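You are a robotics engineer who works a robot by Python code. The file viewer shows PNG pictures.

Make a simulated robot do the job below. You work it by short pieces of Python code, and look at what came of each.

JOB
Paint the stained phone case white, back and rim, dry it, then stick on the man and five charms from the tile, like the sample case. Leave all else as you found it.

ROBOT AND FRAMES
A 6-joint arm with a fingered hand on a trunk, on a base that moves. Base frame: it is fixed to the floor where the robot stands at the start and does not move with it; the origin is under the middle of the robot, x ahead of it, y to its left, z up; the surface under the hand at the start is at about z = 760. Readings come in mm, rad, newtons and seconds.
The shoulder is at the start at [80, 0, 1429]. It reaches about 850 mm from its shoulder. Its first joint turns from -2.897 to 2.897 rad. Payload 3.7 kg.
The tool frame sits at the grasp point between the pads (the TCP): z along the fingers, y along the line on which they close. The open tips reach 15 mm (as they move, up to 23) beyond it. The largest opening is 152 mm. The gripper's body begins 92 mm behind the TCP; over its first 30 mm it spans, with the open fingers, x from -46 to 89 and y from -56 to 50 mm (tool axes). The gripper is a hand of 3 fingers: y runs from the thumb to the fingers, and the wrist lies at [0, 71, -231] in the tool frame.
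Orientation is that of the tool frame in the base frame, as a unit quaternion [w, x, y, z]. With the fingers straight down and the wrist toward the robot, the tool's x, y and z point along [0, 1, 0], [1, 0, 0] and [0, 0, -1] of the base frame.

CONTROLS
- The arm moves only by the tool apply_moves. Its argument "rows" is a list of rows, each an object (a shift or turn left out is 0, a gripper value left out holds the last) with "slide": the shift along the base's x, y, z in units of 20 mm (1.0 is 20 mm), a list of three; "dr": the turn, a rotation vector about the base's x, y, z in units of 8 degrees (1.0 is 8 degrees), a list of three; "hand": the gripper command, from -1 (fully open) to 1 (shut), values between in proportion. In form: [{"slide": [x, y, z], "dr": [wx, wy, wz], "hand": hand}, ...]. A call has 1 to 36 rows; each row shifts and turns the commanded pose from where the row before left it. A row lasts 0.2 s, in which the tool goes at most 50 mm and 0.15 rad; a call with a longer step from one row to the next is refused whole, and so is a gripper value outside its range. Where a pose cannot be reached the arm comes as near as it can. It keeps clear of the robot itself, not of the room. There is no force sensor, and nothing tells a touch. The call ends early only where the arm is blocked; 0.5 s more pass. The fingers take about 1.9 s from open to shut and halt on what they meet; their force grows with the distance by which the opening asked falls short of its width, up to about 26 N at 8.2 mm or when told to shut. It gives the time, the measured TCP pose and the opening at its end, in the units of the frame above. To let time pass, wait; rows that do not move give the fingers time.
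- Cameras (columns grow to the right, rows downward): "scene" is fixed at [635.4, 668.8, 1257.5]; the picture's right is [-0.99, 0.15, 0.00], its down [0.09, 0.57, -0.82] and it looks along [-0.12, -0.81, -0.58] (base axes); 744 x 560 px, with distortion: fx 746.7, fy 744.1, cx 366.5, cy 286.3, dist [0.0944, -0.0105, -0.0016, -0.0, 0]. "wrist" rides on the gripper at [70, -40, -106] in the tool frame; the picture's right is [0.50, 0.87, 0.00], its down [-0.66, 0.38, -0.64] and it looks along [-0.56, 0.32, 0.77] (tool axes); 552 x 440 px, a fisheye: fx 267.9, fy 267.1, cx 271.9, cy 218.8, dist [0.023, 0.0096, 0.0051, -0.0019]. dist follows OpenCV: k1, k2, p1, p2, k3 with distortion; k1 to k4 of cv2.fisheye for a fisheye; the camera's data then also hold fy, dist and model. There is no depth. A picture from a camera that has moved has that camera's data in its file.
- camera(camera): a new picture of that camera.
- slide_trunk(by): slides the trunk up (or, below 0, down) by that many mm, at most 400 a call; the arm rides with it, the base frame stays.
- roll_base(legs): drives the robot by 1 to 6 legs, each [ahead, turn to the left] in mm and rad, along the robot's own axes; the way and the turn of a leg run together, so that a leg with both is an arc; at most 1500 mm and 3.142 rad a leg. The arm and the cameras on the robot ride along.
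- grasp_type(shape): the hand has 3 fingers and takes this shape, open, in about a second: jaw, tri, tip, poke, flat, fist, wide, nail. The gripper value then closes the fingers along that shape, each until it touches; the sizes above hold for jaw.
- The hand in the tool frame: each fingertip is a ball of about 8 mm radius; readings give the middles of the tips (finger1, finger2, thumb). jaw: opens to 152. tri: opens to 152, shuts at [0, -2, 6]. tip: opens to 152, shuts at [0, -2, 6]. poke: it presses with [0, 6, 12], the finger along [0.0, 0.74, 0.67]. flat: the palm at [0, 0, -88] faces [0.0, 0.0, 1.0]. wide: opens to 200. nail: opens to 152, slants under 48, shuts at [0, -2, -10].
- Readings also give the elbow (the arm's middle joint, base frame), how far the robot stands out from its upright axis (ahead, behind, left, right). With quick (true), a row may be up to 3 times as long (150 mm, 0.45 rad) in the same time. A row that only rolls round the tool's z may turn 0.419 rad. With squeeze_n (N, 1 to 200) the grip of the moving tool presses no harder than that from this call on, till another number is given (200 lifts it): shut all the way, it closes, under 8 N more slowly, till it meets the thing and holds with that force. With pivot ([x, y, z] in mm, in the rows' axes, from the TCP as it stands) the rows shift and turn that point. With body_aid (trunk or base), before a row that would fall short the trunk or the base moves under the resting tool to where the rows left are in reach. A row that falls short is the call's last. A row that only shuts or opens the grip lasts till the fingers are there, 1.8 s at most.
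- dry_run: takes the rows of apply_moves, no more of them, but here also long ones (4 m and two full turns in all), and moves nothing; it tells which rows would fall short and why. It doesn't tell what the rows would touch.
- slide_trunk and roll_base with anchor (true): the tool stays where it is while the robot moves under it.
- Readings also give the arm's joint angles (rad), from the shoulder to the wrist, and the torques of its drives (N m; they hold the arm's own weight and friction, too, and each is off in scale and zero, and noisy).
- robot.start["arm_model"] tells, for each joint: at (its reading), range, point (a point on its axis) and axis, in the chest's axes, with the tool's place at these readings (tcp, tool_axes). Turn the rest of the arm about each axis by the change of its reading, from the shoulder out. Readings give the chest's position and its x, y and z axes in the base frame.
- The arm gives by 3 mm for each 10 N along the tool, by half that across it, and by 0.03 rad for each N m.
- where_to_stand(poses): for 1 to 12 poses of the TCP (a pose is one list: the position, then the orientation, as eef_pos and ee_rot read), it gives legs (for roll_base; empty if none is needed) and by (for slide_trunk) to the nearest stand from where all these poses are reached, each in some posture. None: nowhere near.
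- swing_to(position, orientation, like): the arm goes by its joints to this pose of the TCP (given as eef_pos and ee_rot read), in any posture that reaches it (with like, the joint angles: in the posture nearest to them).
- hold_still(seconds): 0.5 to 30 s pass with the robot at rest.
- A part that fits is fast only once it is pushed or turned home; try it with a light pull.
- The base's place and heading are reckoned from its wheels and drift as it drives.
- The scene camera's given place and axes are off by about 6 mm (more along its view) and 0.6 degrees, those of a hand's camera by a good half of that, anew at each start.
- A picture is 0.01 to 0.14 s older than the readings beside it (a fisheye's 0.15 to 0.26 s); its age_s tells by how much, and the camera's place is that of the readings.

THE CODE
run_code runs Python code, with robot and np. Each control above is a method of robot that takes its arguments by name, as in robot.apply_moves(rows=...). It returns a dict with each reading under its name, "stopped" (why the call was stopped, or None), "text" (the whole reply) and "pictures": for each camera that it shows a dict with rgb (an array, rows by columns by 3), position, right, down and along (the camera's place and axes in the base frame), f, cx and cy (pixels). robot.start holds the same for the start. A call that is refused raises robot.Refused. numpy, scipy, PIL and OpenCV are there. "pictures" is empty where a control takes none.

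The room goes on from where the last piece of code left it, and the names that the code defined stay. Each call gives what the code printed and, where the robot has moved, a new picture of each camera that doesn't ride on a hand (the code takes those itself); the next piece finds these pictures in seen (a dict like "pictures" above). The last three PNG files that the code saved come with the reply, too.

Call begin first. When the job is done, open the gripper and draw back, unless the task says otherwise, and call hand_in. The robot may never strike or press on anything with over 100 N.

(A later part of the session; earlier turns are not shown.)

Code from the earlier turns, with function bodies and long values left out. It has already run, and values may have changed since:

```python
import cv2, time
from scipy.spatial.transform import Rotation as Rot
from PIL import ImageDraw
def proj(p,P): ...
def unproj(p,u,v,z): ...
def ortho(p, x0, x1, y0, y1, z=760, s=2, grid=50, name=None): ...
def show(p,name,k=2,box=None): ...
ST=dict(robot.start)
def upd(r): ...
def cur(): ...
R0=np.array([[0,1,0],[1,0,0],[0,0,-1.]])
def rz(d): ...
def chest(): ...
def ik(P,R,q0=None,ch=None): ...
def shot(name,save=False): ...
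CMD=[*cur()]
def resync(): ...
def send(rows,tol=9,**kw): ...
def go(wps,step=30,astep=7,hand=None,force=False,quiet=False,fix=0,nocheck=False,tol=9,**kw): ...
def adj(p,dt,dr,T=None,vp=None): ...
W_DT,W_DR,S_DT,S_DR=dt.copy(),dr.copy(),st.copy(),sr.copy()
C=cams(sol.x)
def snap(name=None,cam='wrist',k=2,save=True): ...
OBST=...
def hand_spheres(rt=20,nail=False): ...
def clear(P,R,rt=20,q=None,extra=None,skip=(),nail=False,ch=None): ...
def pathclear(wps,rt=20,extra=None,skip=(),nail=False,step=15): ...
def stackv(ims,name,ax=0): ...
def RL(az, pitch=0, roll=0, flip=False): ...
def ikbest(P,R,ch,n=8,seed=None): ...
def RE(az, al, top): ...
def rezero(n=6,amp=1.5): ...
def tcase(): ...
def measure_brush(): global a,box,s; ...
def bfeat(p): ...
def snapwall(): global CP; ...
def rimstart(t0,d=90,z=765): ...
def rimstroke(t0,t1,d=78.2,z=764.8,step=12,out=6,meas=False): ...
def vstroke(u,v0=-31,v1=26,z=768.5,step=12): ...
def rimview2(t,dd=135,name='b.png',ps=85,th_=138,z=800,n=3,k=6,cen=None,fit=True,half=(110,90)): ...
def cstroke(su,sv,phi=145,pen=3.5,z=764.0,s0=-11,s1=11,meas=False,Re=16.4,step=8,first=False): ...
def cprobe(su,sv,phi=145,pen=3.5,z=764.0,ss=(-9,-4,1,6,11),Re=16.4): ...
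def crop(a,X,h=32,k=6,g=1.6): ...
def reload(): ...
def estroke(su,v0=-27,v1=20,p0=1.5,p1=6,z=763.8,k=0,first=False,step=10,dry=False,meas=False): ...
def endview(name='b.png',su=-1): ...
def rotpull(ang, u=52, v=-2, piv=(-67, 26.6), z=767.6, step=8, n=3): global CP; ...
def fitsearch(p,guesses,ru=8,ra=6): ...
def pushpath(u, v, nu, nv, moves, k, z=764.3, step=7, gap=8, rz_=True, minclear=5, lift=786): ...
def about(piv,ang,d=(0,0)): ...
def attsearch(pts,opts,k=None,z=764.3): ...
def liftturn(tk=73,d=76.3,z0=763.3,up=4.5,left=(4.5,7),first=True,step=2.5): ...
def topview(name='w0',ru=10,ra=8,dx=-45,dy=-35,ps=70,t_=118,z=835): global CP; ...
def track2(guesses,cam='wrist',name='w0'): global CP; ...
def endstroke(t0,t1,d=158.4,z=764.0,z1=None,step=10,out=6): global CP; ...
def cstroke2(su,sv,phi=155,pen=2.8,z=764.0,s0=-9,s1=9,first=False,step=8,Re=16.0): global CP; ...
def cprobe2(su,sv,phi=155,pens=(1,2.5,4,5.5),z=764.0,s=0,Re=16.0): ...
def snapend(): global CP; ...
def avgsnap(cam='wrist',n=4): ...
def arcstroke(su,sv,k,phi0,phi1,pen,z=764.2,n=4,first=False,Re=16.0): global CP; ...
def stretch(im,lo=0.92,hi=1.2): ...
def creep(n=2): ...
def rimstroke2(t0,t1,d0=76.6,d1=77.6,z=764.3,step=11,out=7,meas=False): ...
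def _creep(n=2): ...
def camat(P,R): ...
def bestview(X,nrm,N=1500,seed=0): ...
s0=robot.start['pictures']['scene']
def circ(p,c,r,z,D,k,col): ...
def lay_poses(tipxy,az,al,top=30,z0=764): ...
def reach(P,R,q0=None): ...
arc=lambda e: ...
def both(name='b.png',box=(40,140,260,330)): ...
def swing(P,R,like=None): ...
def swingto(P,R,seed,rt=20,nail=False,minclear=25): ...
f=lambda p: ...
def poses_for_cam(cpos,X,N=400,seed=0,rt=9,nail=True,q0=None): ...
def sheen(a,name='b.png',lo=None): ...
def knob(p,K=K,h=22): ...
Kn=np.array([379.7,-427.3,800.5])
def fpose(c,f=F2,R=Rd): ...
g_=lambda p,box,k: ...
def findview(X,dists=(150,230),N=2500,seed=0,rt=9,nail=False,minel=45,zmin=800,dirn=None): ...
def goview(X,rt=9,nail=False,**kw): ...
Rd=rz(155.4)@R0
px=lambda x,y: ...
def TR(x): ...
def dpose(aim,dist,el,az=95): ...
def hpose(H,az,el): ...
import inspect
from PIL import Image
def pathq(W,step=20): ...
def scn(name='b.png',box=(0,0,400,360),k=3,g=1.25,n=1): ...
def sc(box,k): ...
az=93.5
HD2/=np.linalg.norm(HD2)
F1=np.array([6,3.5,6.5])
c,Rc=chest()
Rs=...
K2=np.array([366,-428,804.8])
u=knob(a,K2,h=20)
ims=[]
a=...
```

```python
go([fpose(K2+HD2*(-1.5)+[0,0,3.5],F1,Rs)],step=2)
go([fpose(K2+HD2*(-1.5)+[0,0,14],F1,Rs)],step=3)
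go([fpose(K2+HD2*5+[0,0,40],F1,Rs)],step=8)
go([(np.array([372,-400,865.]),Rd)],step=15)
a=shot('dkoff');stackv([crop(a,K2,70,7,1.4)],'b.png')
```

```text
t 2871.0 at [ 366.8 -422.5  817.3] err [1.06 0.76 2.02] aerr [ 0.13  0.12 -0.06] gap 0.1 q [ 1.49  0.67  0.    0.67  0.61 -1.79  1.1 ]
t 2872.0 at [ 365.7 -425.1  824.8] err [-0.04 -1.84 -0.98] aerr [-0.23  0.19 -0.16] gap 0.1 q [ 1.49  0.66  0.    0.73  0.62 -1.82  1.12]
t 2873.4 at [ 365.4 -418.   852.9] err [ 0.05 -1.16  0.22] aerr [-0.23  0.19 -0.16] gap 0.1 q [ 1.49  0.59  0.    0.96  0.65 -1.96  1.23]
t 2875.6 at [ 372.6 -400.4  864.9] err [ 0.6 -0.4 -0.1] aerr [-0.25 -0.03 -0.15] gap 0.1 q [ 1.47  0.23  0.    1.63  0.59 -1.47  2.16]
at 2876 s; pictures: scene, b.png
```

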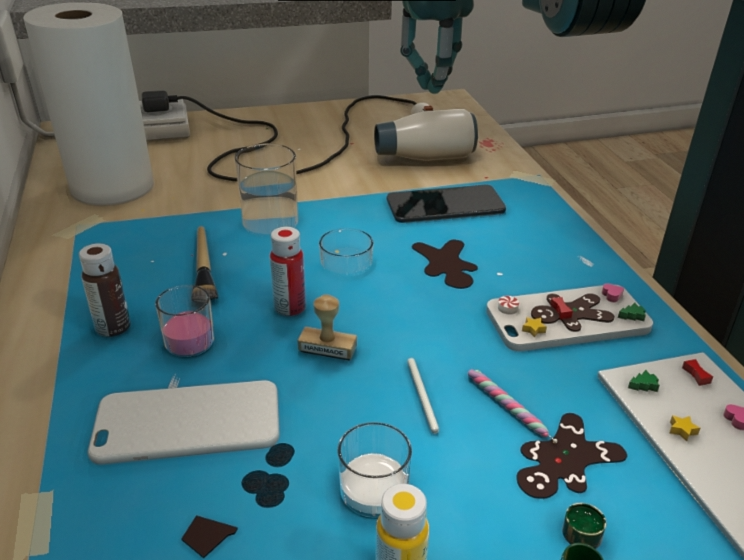

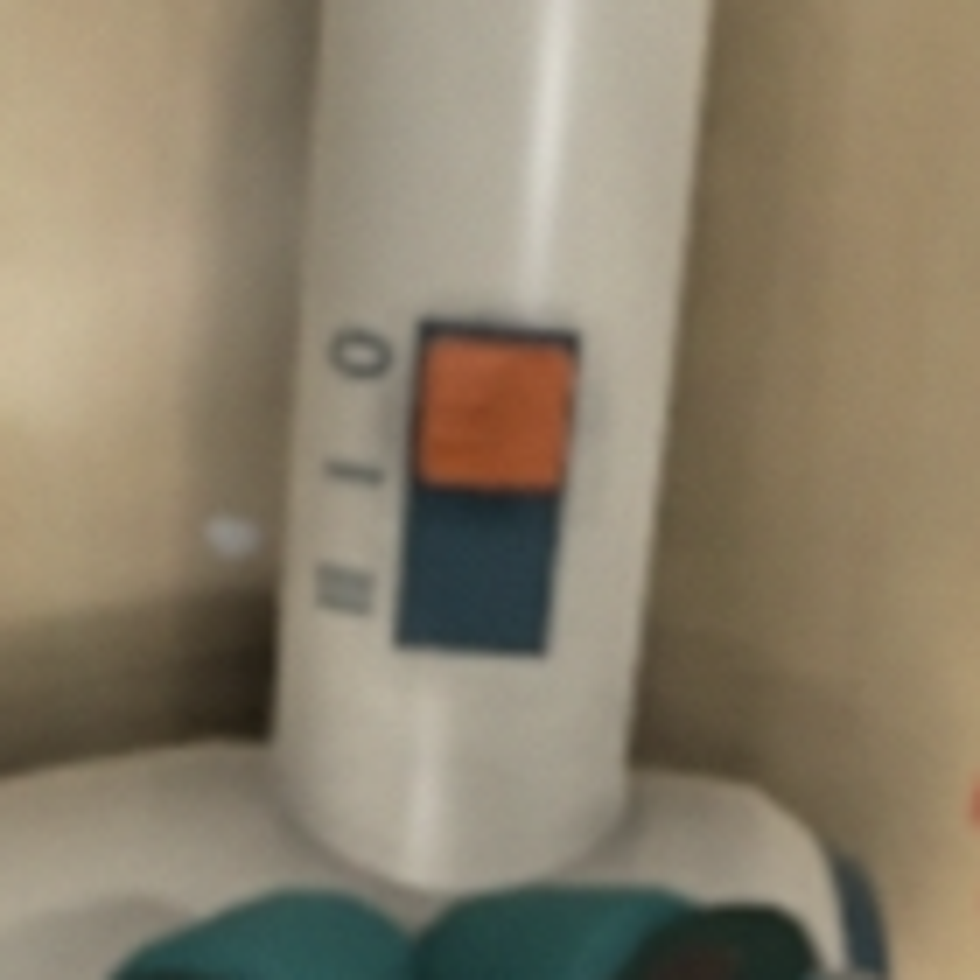

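```python
print(list(C.keys()))
L=[]
for k,p in C.items():
    if not isinstance(p,dict) or 'position' not in p: continue
    d=np.linalg.norm(p['position']-Kn)
    if d<230: L.append(k)
print(L)
```

```text
['c0', 'c1', 'c2', 'c3', 'k1', 'k2', 'k3', 'k4', 'k5', 'k6', 'k7', 'm1', 'm2', 'm3', 'm4', 'm5', 'm7', 'm8', 'm9', 'm10', 'm11', 'm12', 'm13', 'm16', 'm17', 'm18', 'sc1', 'd1', 'd2', 'b1', 'b2', 'b3', 'b4', 'b5', 'b5s', 'b6', 'b7', 'b8', 'b9', 'b10', 'b11', 'b12', 'b13', 'b14', 'b14s', 'x', 'b15', 'b15s', 'x1', 'x2', 'last_s', 'b16', 'b16s', 'r1', 'r2', 'r2s', 'bm', 'bms', 'now', 'noww', 'y', 'vc', 'rv', 'w0', 's0', 'sheen0', 'd3', 'd4', 'd5', 'd6', 'd7', 'sock', 'dg0', 'dg1', 'dg2', 'dg2s', 'dg3', 'scene', 'dk0', 'dk1', 'dk2', 'dk3', 'dk4', 'dk5', 'dk6', 'dk7', 'dk8', 'dk9', 'dk10', 'dk', 'dkoff']
['d1', 'x', 'd4', 'd5', 'd6', 'd7', 'dg0', 'dg1', 'dg2', 'dg3', 'dk0', 'dk1', 'dk2', 'dk3', 'dk4', 'dk5', 'dk6', 'dk7', 'dk8', 'dk9', 'dk10', 'dk', 'dkoff']
at 2876 s; pictures: none, as the robot has not moved
```

```python
ims=[ortho(C[k],350,410,-460,-390,799,6,0) for k in ('d4','d5','d6','d7')]+[ortho(C['dkoff'],336,396,-468,-398,802,6,0)]
stackv(ims,'b.png',1);show(C['sock'],'a.png',2)
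```

```text
at 2876 s; pictures: b.png, a.png
```

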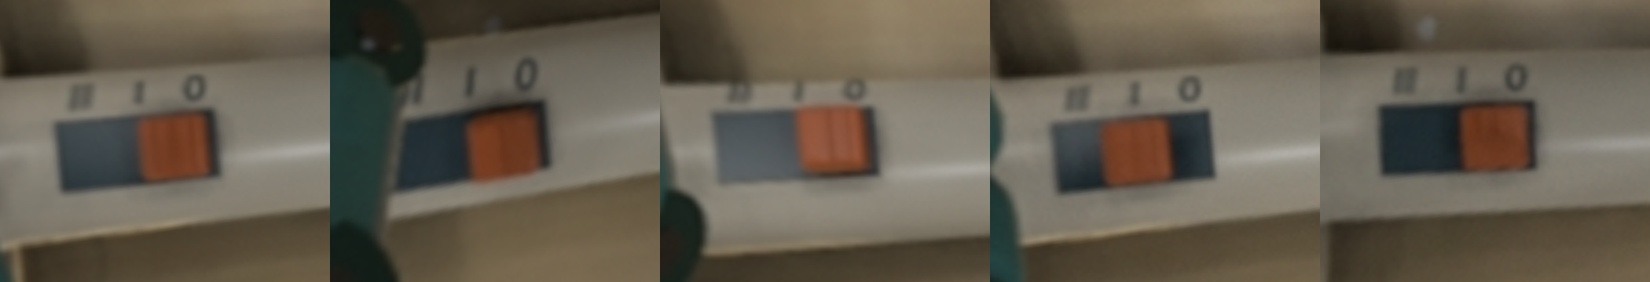

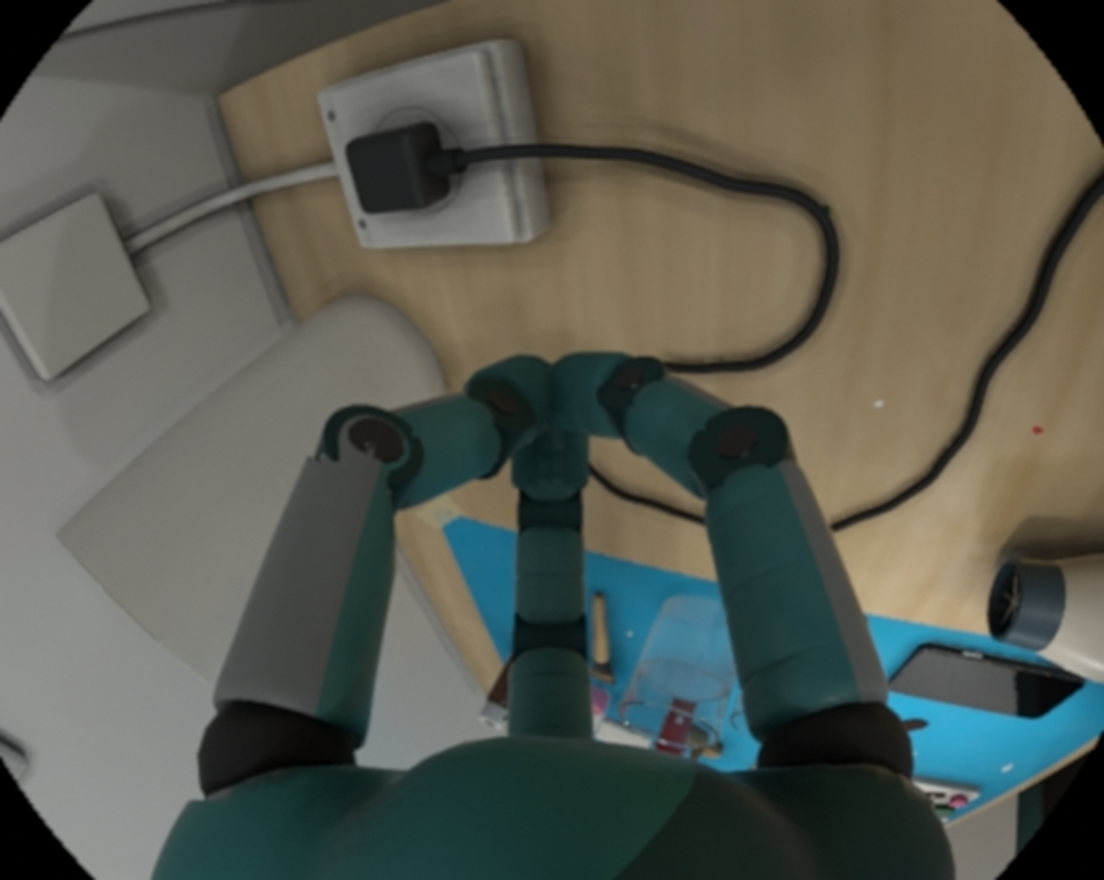

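```python
OBST.update({'dryer':(377,-354,50,834),'nozzle':(437,-348,30,825),'dhandle':(368,-450,35,810)})
s=avgsnap('scene',3)
S0=adj(dict(s0),S_DT,S_DR)
def drawcyl(p,c,r,z0,z1,k=4,box=(0,0,200,230)):
    I=Image.fromarray(np.clip(p['rgb']*1.3,0,255).astype(np.uint8)).crop(box).resize(((box[2]-box[0])*k,(box[3]-box[1])*k),Image.BICUBIC);D=ImageDraw.Draw(I)
    t=np.linspace(0,2*np.pi,60)
    for z in (z0,z1):
        uv=(proj(p,np.c_[c[0]+r*np.cos(t),c[1]+r*np.sin(t),np.full(60,z)])-box[:2]+0.5)*k
        for u in uv: D.ellipse([u[0]-1,u[1]-1,u[0]+1,u[1]+1],fill=(255,0,0))
    return np.array(I)
stackv([drawcyl(S0,(884,-365),58,758.5,1020),drawcyl(s,(840,-315),58,758.5,1020)],'b.png',1)
```

```text
at 2876 s; pictures: b.png
```

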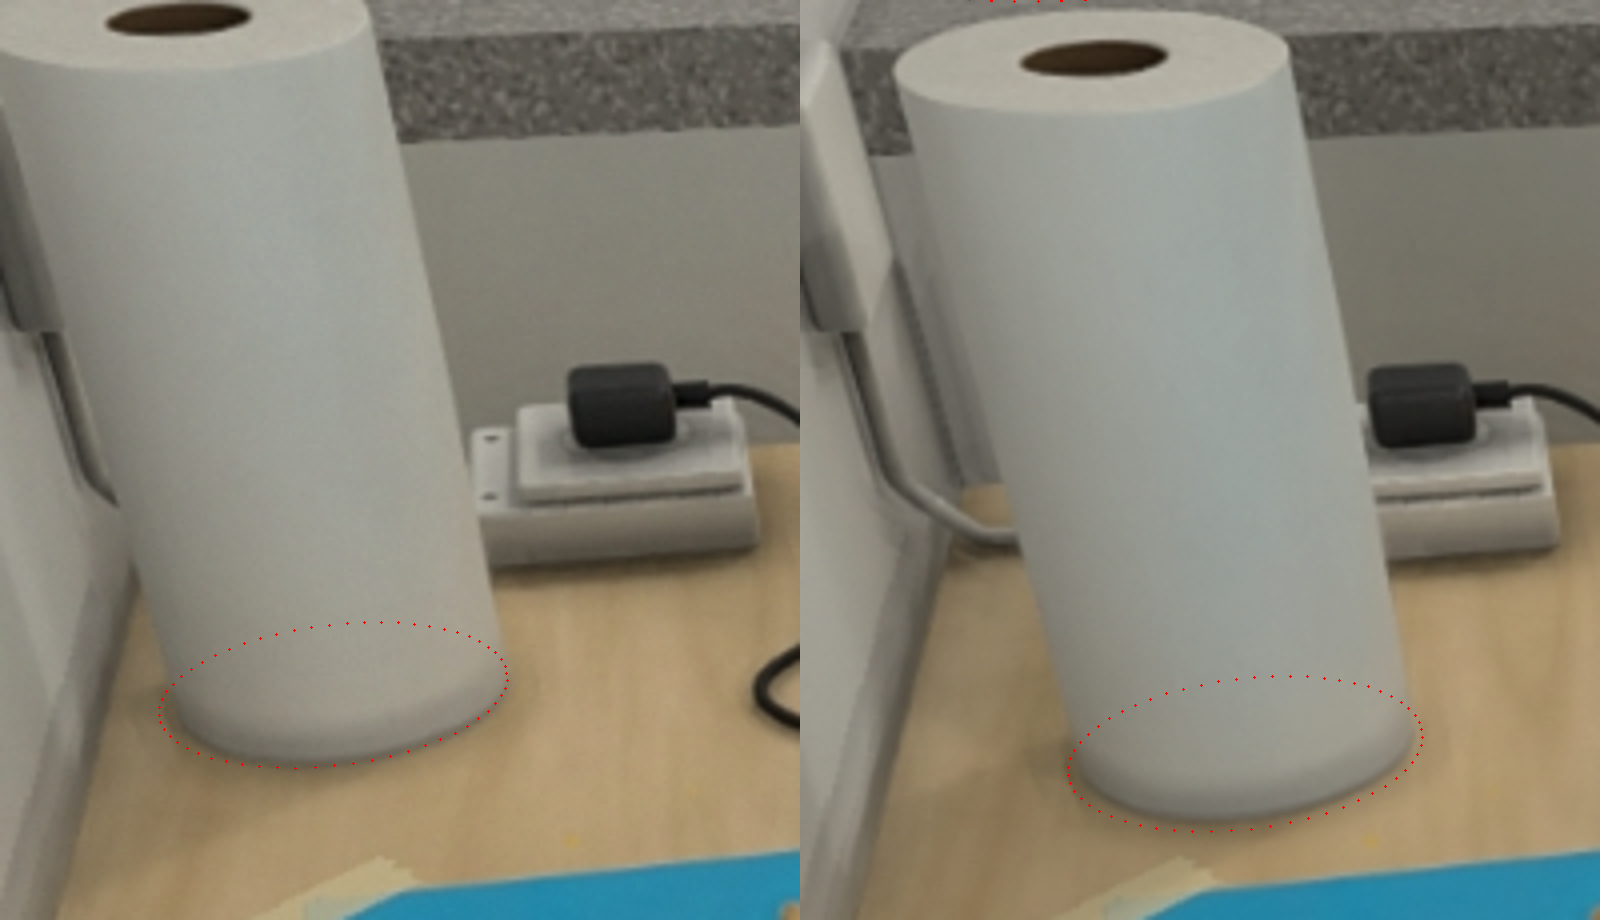

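```python
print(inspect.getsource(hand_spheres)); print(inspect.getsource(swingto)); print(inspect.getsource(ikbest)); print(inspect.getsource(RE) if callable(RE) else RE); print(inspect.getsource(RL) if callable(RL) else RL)
T0=np.array([840,-320.]);T1=np.array([882,-366.]);dT=(T1-T0)/np.linalg.norm(T1-T0);azT=np.degrees(np.arctan2(dT[1],dT[0]))
OBST['towel']=(840,-320,56,992)
def Rpush(az,pitch,roll):
    z=np.array([np.cos(np.radians(az))*np.cos(np.radians(pitch)),np.sin(np.radians(az))*np.cos(np.radians(pitch)),-np.sin(np.radians(pitch))])
    y=np.array([0,0,1.])-z*z[2];y/=np.linalg.norm(y);x=np.cross(y,z)
    return np.c_[x,y,z]@rz(roll)
for pitch in (35,45):
  for roll in (0,120,240):
    R=Rpush(azT,pitch,roll)
    for d in (-100,-60,5):
        P=np.r_[T0+dT*d,805]
        try: print(pitch,roll,d,ikbest(P,R))
        except Exception as e: print(e)
```

```text
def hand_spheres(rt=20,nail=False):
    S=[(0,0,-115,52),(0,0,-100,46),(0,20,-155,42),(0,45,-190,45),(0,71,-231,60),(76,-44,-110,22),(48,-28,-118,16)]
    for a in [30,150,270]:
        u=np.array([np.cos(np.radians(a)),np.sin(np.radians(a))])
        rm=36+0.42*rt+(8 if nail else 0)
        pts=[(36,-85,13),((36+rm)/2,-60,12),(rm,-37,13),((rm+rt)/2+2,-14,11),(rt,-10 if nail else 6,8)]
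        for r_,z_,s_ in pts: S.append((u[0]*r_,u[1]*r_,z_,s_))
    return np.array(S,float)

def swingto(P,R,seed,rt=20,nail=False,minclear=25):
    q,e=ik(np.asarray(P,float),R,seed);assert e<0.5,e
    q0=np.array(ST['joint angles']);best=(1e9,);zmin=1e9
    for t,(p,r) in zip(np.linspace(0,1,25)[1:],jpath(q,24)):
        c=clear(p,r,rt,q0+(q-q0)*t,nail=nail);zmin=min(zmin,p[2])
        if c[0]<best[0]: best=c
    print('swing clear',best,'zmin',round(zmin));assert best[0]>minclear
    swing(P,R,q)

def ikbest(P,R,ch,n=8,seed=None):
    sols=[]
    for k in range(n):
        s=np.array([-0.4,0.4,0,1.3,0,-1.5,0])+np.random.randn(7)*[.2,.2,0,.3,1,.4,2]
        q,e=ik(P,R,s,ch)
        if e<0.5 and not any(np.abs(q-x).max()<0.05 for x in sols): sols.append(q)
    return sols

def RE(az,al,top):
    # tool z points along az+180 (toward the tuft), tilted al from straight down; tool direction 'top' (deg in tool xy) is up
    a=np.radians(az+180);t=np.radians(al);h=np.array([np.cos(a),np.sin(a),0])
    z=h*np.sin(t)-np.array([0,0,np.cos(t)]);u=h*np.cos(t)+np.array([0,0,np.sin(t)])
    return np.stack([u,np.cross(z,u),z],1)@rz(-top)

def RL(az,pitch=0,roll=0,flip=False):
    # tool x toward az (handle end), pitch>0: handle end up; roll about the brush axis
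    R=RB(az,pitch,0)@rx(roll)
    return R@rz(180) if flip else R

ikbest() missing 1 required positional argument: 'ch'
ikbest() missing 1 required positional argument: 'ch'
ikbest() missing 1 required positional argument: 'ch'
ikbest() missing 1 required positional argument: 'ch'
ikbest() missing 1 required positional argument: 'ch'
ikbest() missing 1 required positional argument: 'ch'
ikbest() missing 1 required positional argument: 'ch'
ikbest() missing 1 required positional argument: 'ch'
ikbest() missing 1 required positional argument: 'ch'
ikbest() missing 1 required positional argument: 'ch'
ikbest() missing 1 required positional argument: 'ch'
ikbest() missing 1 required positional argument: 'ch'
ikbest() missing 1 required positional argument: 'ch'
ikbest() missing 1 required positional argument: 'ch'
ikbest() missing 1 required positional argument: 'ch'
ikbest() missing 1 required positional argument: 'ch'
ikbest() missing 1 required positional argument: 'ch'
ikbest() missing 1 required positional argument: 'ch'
at 2876 s; pictures: none, as the robot has not moved
```

```python
print(ST['joint angles'])
for pitch in (35,45):
  for roll in (0,120,240):
    R=Rpush(azT,pitch,roll)
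    for d in (-100,5):
        P=np.r_[T0+dT*d,805]
        sol=ikbest(P,R,chest(),6)
        print(pitch,roll,d,[(np.round(q,2).tolist(),clear(P,R,25,q,skip=('towel',))[:2]) for q in sol])
```

```text
[1.47, 0.227, 0.0, 1.628, 0.592, -1.471, 2.155]
35 0 -100 [([0.32, 0.45, 0.0, 0.9, -0.14, -1.12, 0.55], (np.float64(-4.4), 'water'))]
35 0 5 []
35 120 -100 [([0.39, 0.29, 0.0, 0.78, 2.66, -0.36, -0.38], (np.float64(-8.3), 'water'))]
35 120 5 []
35 240 -100 []
35 240 5 []
45 0 -100 [([0.36, 0.55, 0.0, 0.8, -0.04, -1.27, 0.48], (np.float64(9.4), 'water'))]
45 0 5 []
45 120 -100 [([0.42, 0.28, 0.0, 0.95, 1.63, -0.21, 0.74], (np.float64(9.4), 'water')), ([0.42, 0.28, 0.0, 0.95, -1.51, 0.21, -2.4], (np.float64(9.4), 'water'))]
45 120 5 []
45 240 -100 []
45 240 5 []
at 2876 s; pictures: none, as the robot has not moved
```

```python
c,Rc=chest()
def towelgap(P,R,Tc,rt=8):
    S=hand_spheres(rt);W=S[:,:3]@R.T+P
    d=np.hypot(W[:,0]-Tc[0],W[:,1]-Tc[1])-55-S[:,3];d[W[:,2]-S[:,3]>992]=99
    tips=[11,16,21];return d[tips].round(1),np.delete(d,tips).min().round(1)
for dz in (-70,):
 for azh in (-48,-58,-68):
  for pitch in (35,42,50):
    R=Rpush(azh,pitch,0);o=[]
    for d in (-90,-5):
        P=np.r_[T0+dT*d,810]
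        q,e=ik(P,R,[0.36,0.55,0,0.8,0,-1.27,0.48],(c+[0,0,dz],Rc))
        o.append((round(e,1),q[[3,5]].round(2).tolist(),clear(P,R,8,q,skip=('towel',),ch=(c+[0,0,dz],Rc))[:2]))
    print(dz,azh,pitch,o,towelgap(np.r_[T0-dT*70,810],R,T0))
```

```text
-70 -48 35 [(np.float64(0.0), [1.23, -1.42], (np.float64(3.5), 'water')), (np.float64(0.0), [0.57, -1.11], (np.float64(69.7), 'water'))] (array([0.1, 0.2, 6.7]), np.float64(11.2))
-70 -48 42 [(np.float64(0.0), [1.17, -1.54], (np.float64(13.5), 'water')), (np.float64(2.0), [0.24, -1.06], (np.float64(79.7), 'water'))] (array([0.2, 0.3, 7.9]), np.float64(9.0))
-70 -48 50 [(np.float64(0.0), [1.05, -1.64], (np.float64(26.3), 'water')), (np.float64(15.6), [0.24, -1.18], (np.float64(92.8), 'water'))] (array([0.4, 0.5, 9.3]), np.float64(6.5))
-70 -58 35 [(np.float64(0.0), [1.14, -1.42], (np.float64(16.7), 'water')), (np.float64(2.3), [0.24, -0.96], (np.float64(78.6), 'water'))] (array([-1.1,  1.7,  6.7]), np.float64(7.6))
-70 -58 42 [(np.float64(0.0), [1.09, -1.52], (np.float64(24.3), 'water')), (np.float64(9.4), [0.24, -1.06], (np.float64(87.3), 'water'))] (array([-1. ,  1.7,  7.9]), np.float64(5.3))
-70 -58 50 [(np.float64(0.0), [0.99, -1.61], (np.float64(34.7), 'water')), (np.float64(20.6), [0.24, -1.17], (np.float64(99.0), 'water'))] (array([-0.8,  1.9,  9.2]), np.float64(2.7))
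-70 -68 35 [(np.float64(0.0), [1.01, -1.4], (np.float64(31.7), 'water')), (np.float64(14.2), [0.24, -0.97], (np.float64(80.1), 'wall'))] (array([-2. ,  3.3,  6.7]), np.float64(3.7))
-70 -68 42 [(np.float64(0.0), [0.98, -1.49], (np.float64(37.0), 'water')), (np.float64(18.8), [0.24, -1.06], (np.float64(79.2), 'wall'))] (array([-2. ,  3.3,  7.8]), np.float64(1.5))
-70 -68 50 [(np.float64(0.0), [0.89, -1.57], (np.float64(44.8), 'water')), (np.float64(27.1), [0.24, -1.15], (np.float64(77.7), 'wall'))] (array([-1.8,  3.5,  9.1]), np.float64(-1.2))
at 2876 s; pictures: none, as the robot has not moved
```

```python
RT=Rpush(-55,45,0)
W=[(np.array([420,-380,940.]),Rd),(np.array([520,-340,980.]),Rot.from_rotvec([0,-15,0],degrees=True).as_matrix()@rz(215)@R0),(np.array([620,-330,1020.]),Rpush(-80,55,0)),(np.array([680,-300,1060.]),RT)]
print(pathclear(W,8))
for p,e,q in pathq(W)[::4]: print(np.round(p),round(e,1),np.round(q,2))
```

```text
((np.float64(27.7), 'dryer', 11, array([ 379., -397.,  876.])), np.float64(60.5), array([ 0.52,  0.37,  0.  ,  1.93, -0.08, -2.01,  0.4 ]))
[ 382. -396.  880.] 0.0 [ 1.44  0.23  0.    1.68  0.58 -1.5   2.21]
[ 420. -380.  940.] 0.0 [ 1.33  0.26  0.    1.88  0.53 -1.64  2.42]
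[ 456. -365.  955.] 0.0 [ 1.31  0.28  0.    1.87  0.75 -1.75  2.17]
[ 493. -351.  969.] 0.0 [ 1.27  0.33  0.    1.81  0.94 -1.89  1.95]
[ 528. -339.  983.] 6.4 [ 1.18  0.4   0.    1.75  1.   -2.01  1.73]
[ 558. -336.  995.] 37.5 [ 0.99  0.39  0.    1.81  0.73 -2.01  1.48]
[ 589. -333. 1008.] 56.7 [ 0.79  0.37  0.    1.83  0.38 -2.01  1.17]
[ 620. -330. 1020.] 59.7 [ 0.62  0.37  0.    1.81  0.01 -2.01  0.81]
[ 668. -306. 1052.] 52.2 [ 0.54  0.36  0.    1.91 -0.07 -2.01  0.48]
at 2876 s; pictures: none, as the robot has not moved
```

```python
c,Rc=chest()
for R,nm in ((RT,'45'),(Rpush(-55,30,0),'30')):
  for xy in ((660,-360),(740,-300),(783,-257)):
    for dz in (0,-110):
        o=[]
        for z in (820,860,900,940,980,1020):
            P=np.r_[xy,z];q,e=ik(P,R,[0.36,0.55,0,0.8,0,-1.27,0.48],(c+[0,0,dz],Rc))
            o.append('%d:%.0f/%.2f/%.0f'%(z,e,q[5],clear(P,R,8,q,skip=('towel',),ch=(c+[0,0,dz],Rc))[0]))
        print(nm,xy,dz,o)
```

```text
45 (660, -360) 0 ['820:0/-1.45/-4', '860:0/-1.61/31', '900:0/-1.75/71', '940:0/-1.89/110', '980:3/-2.01/140', '1020:24/-2.01/174']
45 (660, -360) -110 ['820:0/-1.86/-4', '860:0/-1.99/31', '900:19/-2.01/71', '940:39/-2.01/110', '980:58/-2.01/140', '1020:76/-2.01/155']
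45 (740, -300) 0 ['820:0/-1.36/11', '860:0/-1.53/42', '900:0/-1.69/68', '940:0/-1.83/95', '980:0/-1.96/128', '1020:13/-2.01/164']
45 (740, -300) -110 ['820:0/-1.79/11', '860:0/-1.93/42', '900:8/-2.01/68', '940:29/-2.01/95', '980:48/-2.01/128', '1020:67/-2.01/151']
45 (783, -257) 0 ['820:0/-1.26/33', '860:0/-1.47/60', '900:0/-1.63/86', '940:0/-1.77/109', '980:0/-1.91/139', '1020:4/-2.01/152']
45 (783, -257) -110 ['820:0/-1.74/33', '860:0/-1.87/60', '900:0/-2.00/86', '940:20/-2.01/109', '980:40/-2.01/139', '1020:59/-2.01/148']
30 (660, -360) 0 ['820:0/-1.14/-17', '860:0/-1.30/0', '900:0/-1.45/40', '940:0/-1.59/80', '980:0/-1.73/120', '1020:0/-1.87/160']
30 (660, -360) -110 ['820:0/-1.56/-17', '860:0/-1.70/0', '900:0/-1.84/40', '940:0/-1.98/80', '980:14/-2.01/120', '1020:32/-2.01/151']
30 (740, -300) 0 ['820:0/-1.10/-18', '860:0/-1.27/16', '900:0/-1.42/52', '940:0/-1.57/86', '980:0/-1.70/117', '1020:0/-1.84/152']
30 (740, -300) -110 ['820:0/-1.53/-18', '860:0/-1.67/16', '900:0/-1.80/52', '940:0/-1.93/86', '980:7/-2.01/117', '1020:25/-2.01/147']
30 (783, -257) 0 ['820:0/-1.05/14', '860:0/-1.24/36', '900:0/-1.40/68', '940:0/-1.54/101', '980:0/-1.68/129', '1020:0/-1.81/155']
30 (783, -257) -110 ['820:0/-1.51/14', '860:0/-1.65/36', '900:0/-1.78/68', '940:0/-1.90/101', '980:1/-2.01/129', '1020:19/-2.01/136']
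at 2876 s; pictures: none, as the robot has not moved
```

```python
def tiltR(yaw,az,tl):
    a=np.radians(az);return Rot.from_rotvec(np.array([np.sin(a),-np.cos(a),0])*tl,degrees=True).as_matrix()@rz(yaw)@R0
print(np.abs(tiltR(305,-55,45)-RT).max())
W=[(np.array([420,-380,930.]),Rd),(np.array([530,-360,930.]),tiltR(205,-55,25)),(np.array([620,-340,935.]),tiltR(255,-55,42)),(np.array([690,-300,950.]),RT),(np.array([768,-248,965.]),RT)]
print(pathclear(W,8))
for p,e,q in pathq(W)[::4]: print(np.round(p),round(e,1),np.round(q,2))
```

```text
1.1102230246251565e-16
((np.float64(27.8), 'dryer', 11, array([ 380., -397.,  876.])), np.float64(0.0), array([ 0.34,  0.54,  0.  ,  1.43, -0.05, -1.9 ,  0.6 ]))
[ 382. -396.  878.] 0.0 [ 1.44  0.23  0.    1.68  0.58 -1.5   2.21]
[ 420. -380.  930.] 0.0 [ 1.33  0.25  0.    1.85  0.53 -1.61  2.4 ]
[ 464. -372.  930.] 0.0 [ 1.24  0.19  0.    1.89  0.63 -1.58  2.1 ]
[ 508. -364.  930.] 0.0 [ 1.17  0.17  0.    1.88  0.73 -1.57  1.77]
[ 550. -356.  931.] 0.0 [ 1.07  0.17  0.    1.85  0.73 -1.61  1.45]
[ 590. -347.  933.] 0.0 [ 0.94  0.2   0.    1.83  0.6  -1.67  1.16]
[ 628. -336.  937.] 0.0 [ 0.81  0.24  0.    1.78  0.44 -1.74  0.88]
[ 659. -318.  943.] 0.0 [ 0.67  0.31  0.    1.73  0.21 -1.87  0.67]
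[ 690. -300.  950.] 0.0 [ 0.53  0.39  0.    1.64 -0.04 -1.95  0.42]
[ 752. -258.  962.] 0.0 [ 0.38  0.51  0.    1.48 -0.05 -1.92  0.56]
at 2876 s; pictures: none, as the robot has not moved
```

```python
go(W,step=15,astep=6)
r=upd(robot.slide_trunk(by=-105));resync();print(cur()[0],chest()[0],ST['joint angles'])
a,s=both('b.png',box=(0,0,330,300))
```

```text
t 2885.3 at [ 767.4 -249.8  965.1] err [-0.6 -1.8  0.1] aerr [-0.24 -0.11 -0.08] gap 0.1 q [ 0.34  0.54  0.    1.44 -0.06 -1.9   0.59]
[ 768.5 -250.   862.2] [ 190.4    0.1 1275.3] [0.346, 0.541, 0.0, 1.443, -0.056, -1.908, 0.593]
at 2888 s; pictures: scene, b.png
```

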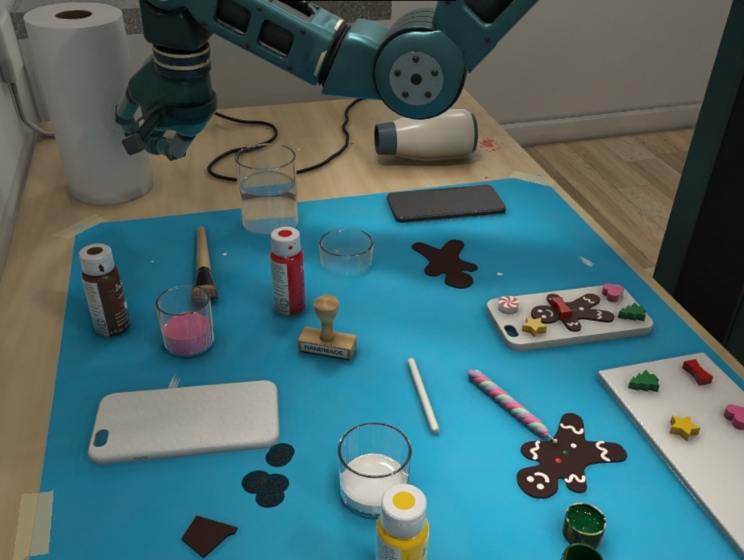

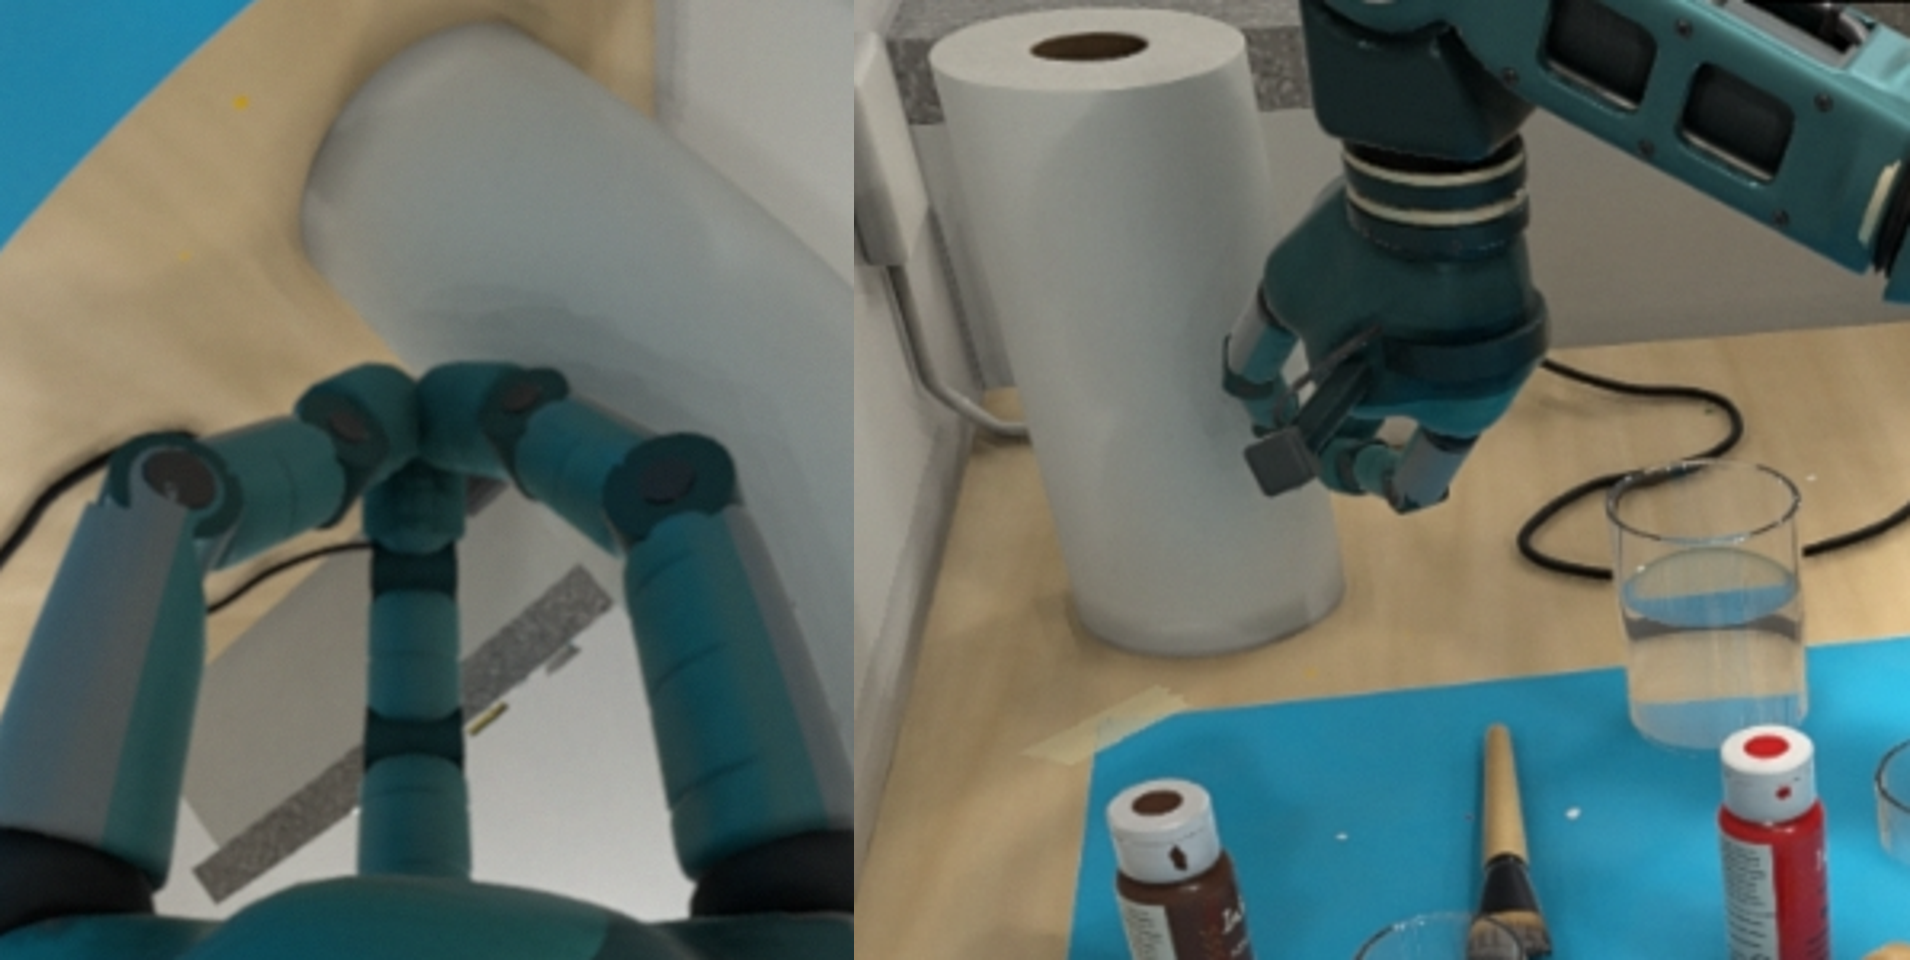

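```python
send([{'hand':0.72}]*2)
W=[(np.r_[T0-dT*84,825],RT),(np.r_[T0-dT*76,795],RT),(np.r_[T0-dT*45,795],RT)]
print(pathclear(W,19,skip=('towel',)),towelgap(np.r_[T0-dT*76,795],RT,T0,19))
go(W[:2],step=8);go(W[2:],step=3)
s=snap(cam='scene');stackv([drawcyl(s,(882,-366),55,758.5,988,box=(0,0,260,260))],'b.png')
```

```text
((np.float64(28.4), 'water', 0, array([ 789., -264.,  795.])), np.float64(0.0), array([ 0.39,  0.72,  0.  ,  0.86, -0.05, -1.51,  0.57])) (array([ 1.8,  6.5, 22.1]), np.float64(9.9))
t 2891.3 at [ 787.4 -262.3  792.6] err [-1.36  1.58 -2.4 ] aerr [-0.1  -0.06 -0.1 ] gap 19.8 q [ 0.36  0.59  0.    1.1  -0.05 -1.61  0.6 ]
t 2893.7 at [ 808.7 -285.8  793.5] err [-0.96  0.97 -1.5 ] aerr [-0.22 -0.17  0.07] gap 20.5 q [ 0.38  0.71  0.    0.87 -0.05 -1.5   0.57]
at 2894 s; pictures: scene, b.png
```

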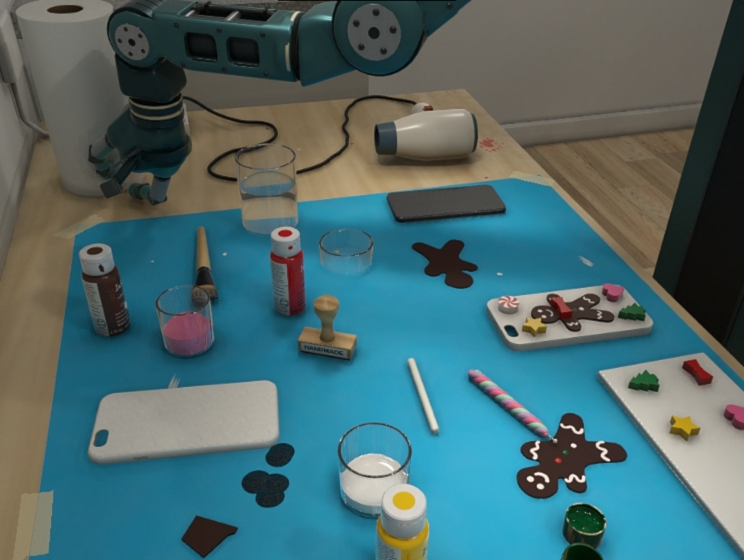

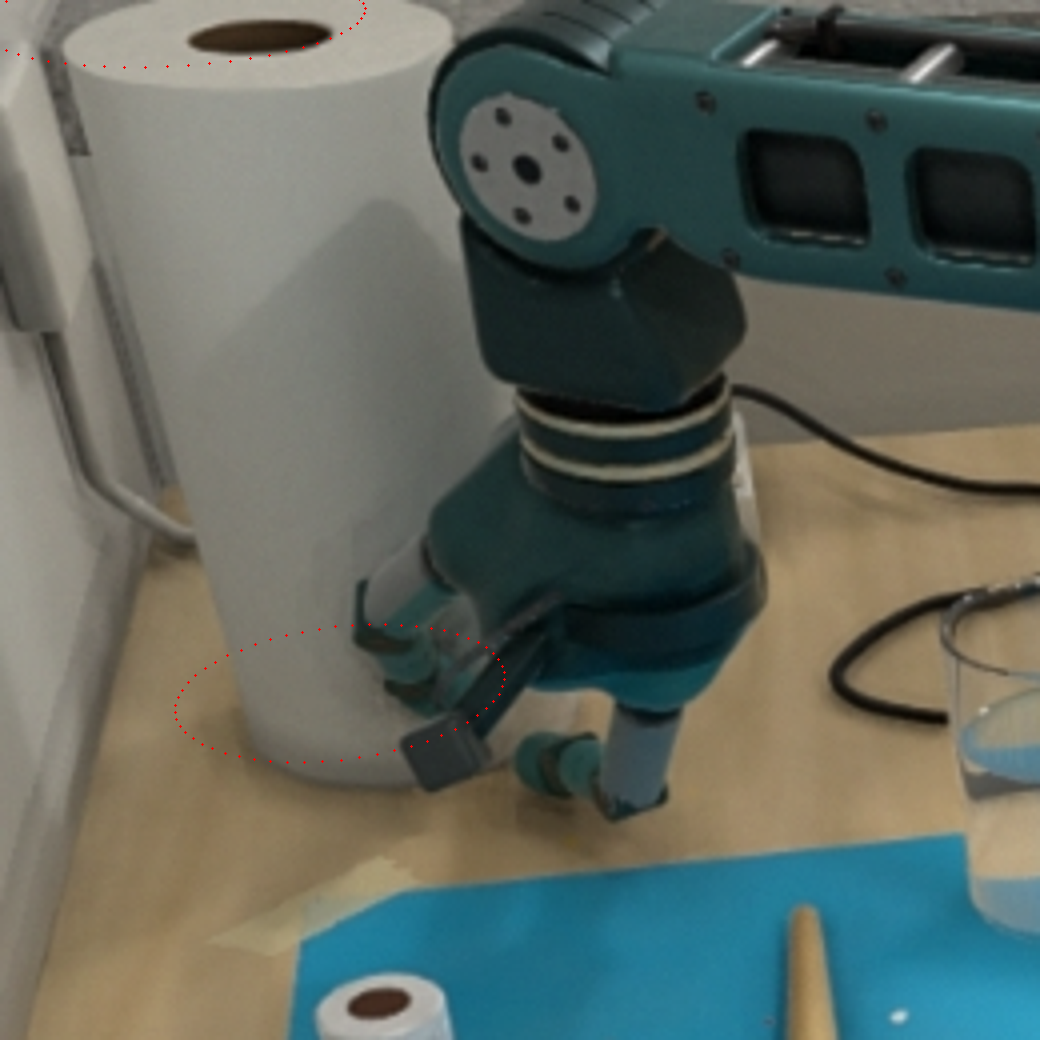

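```python
def hole(p):
    im=p['rgb'][0:30,15:110].astype(float);g=im.mean(2)
    m=(g<60)&(im[...,0]>im[...,2]*1.3);n,l,st,ce=cv2.connectedComponentsWithStats(m.astype(np.uint8));i=1+st[1:,4].argmax()
    return unproj(p,ce[i][0]+15,ce[i][1],988)[:2]
H0=hole(S0);H=hole(s);print(H0,H,H0-H)
Pc=CMD[0].copy();d=(H0-H)*0.6
go([(Pc+np.r_[d,0],RT)],step=3);s=snap(cam='scene');H=hole(s);print(H0-H)
stackv([drawcyl(s,(882,-366),55,758.5,988,box=(0,0,260,260))],'b.png')
```

```text
[ 880.67 -363.39] [ 853.64 -342.93] [ 27.03 -20.46]
t 2895.4 at [ 824.3 -298.1  792.8] err [-1.57  0.94 -2.2 ] aerr [-0.21 -0.21 -0.03] gap 20.6 q [ 0.39  0.82  0.    0.64 -0.05 -1.39  0.57]
[15.37 -6.22]
at 2895 s; pictures: scene, b.png
```

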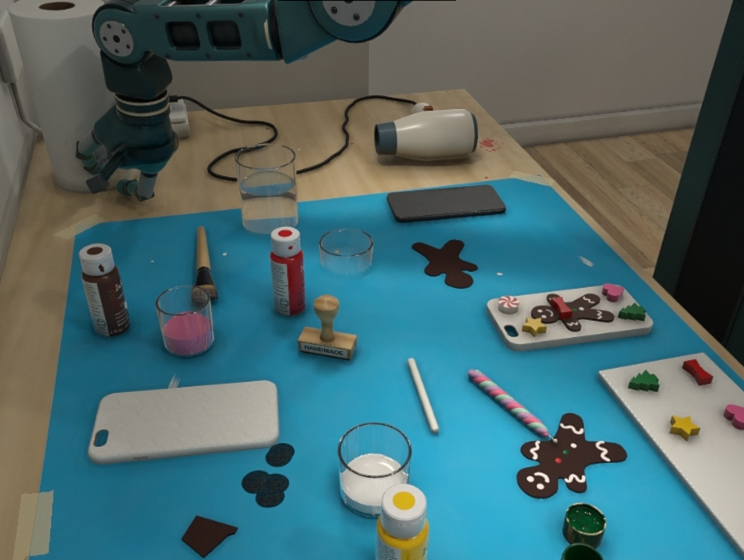

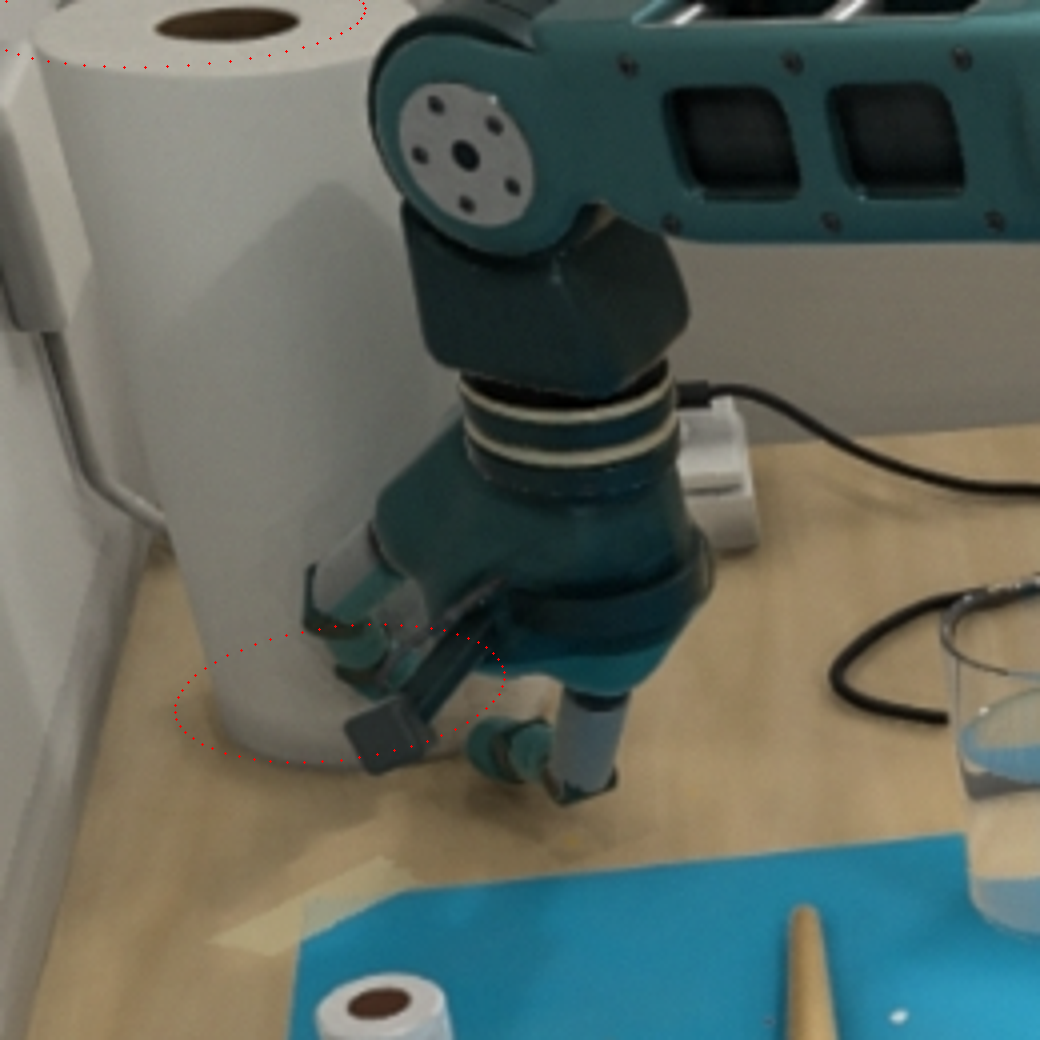

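```python
Pc=CMD[0].copy()
go([(Pc+[11,-4,2],RT)],step=3);s=snap(cam='scene');print(H0-hole(s))
go([(Pc+[-15,18,15],RT)],step=6)
go([(np.array([780,-262,880.]),RT)],step=12)
s=snap(cam='scene');print(H0-hole(s));OBST['towel']=(880,-366,58,992)
stackv([drawcyl(s,(882,-366),55,758.5,988,box=(0,0,260,260))],'b.png')
```

```text
t 2897.0 at [ 836.9 -302.3  794.7] err [ 0.03  0.74 -2.3 ] aerr [ 0.11  0.12 -0.14] gap 20.6 q [ 0.39  0.94  0.    0.39 -0.05 -1.26  0.58]
[5.76 1.25]
t 2898.8 at [ 811.1 -280.8  809.3] err [ 0.23  0.24 -0.7 ] aerr [ 0.11  0.12 -0.14] gap 20.6 q [ 0.38  0.71  0.    0.93 -0.05 -1.57  0.58]
t 2901.2 at [ 781.6 -264.   879. ] err [ 1.6 -2.  -1. ] aerr [ 0.11  0.12 -0.14] gap 20.6 q [ 0.36  0.61  0.    1.38 -0.05 -1.93  0.58]
[5.76 1.36]
at 2901 s; pictures: scene, b.png
```

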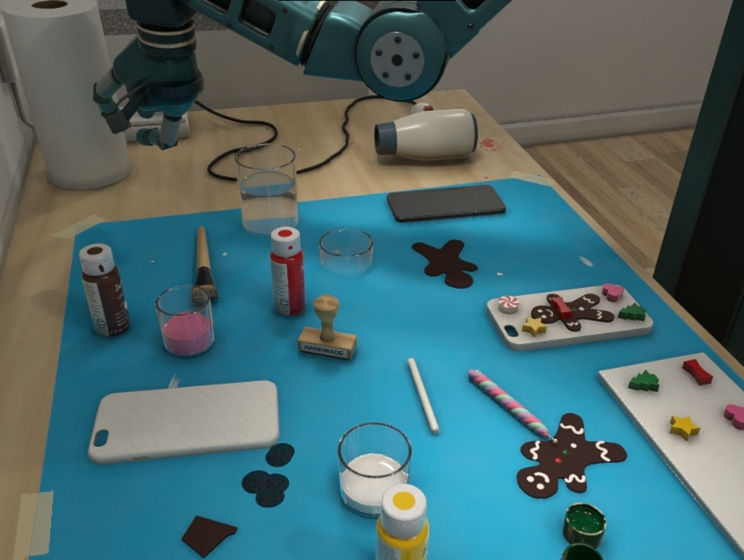

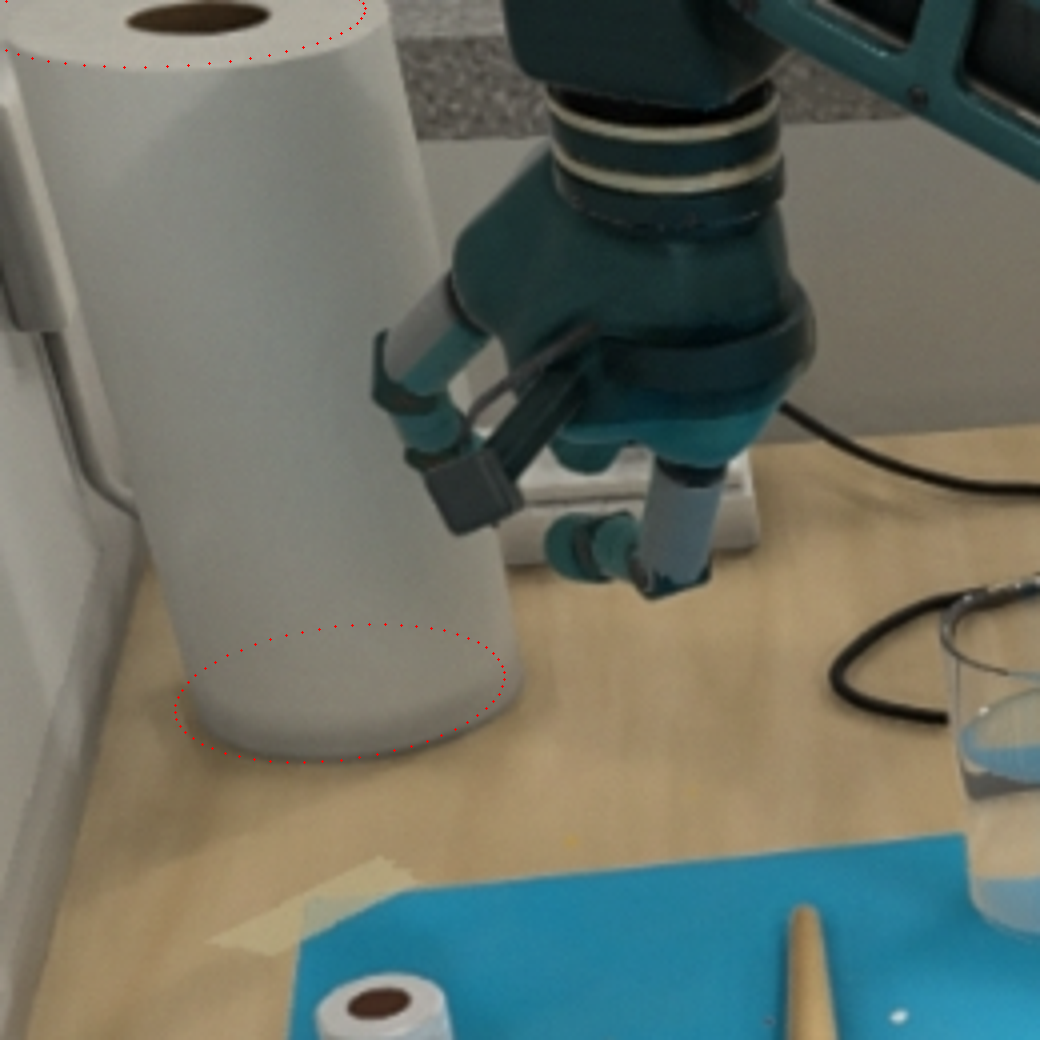

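```python
go([(np.array([755,-240,880.]),RT)],step=12,quiet=True)
r=upd(robot.slide_trunk(by=150));resync();print(cur()[0],chest()[0],ST['joint angles'])
ims=[ortho(C[k],225,415,0,125,772,5,20) for k in ('m11','m5','c0')]
stackv(ims,'a.png',1)
for k in ('m4','m5','m7','m8','m9','m10','m11','m12','c0','c1','c2','c3'): print(k,np.round(C[k]['position']),np.round(C[k]['along'],2))
ims=[ortho(C[k],180,330,130,420,776,5,20) for k in ('m7','m9')]
stackv(ims,'b.png',0)
```

```text
[ 754.9 -240.9 1027.2] [ 188.7   -0.1 1423.5] [0.337, 0.518, 0.0, 1.555, -0.056, -2.002, 0.597]
m4 [393. 136. 969.] [-0.41  0.5  -0.76]
m5 [378. 203. 957.] [-0.6   0.22 -0.77]
m7 [328. 302. 955.] [-0.61  0.22 -0.76]
m8 [281. 308. 952.] [-0.32  0.56 -0.76]
m9 [264. 217. 941.] [-0.11  0.64 -0.76]
m10 [274. 136. 940.] [-0.11  0.64 -0.76]
m11 [334.  67. 944.] [-0.11  0.63 -0.77]
m12 [370.  83. 922.] [ 0.22  0.88 -0.43]
c0 [318. -13. 948.] [-0.    0.64 -0.77]
c1 [320.  46. 944.] [-0.    0.65 -0.76]
c2 [296.  25. 958.] [ 0.32  0.56 -0.76]
c3 [299.  40. 956.] [ 0.61  0.22 -0.76]
at 2905 s; pictures: scene, a.png, b.png
```

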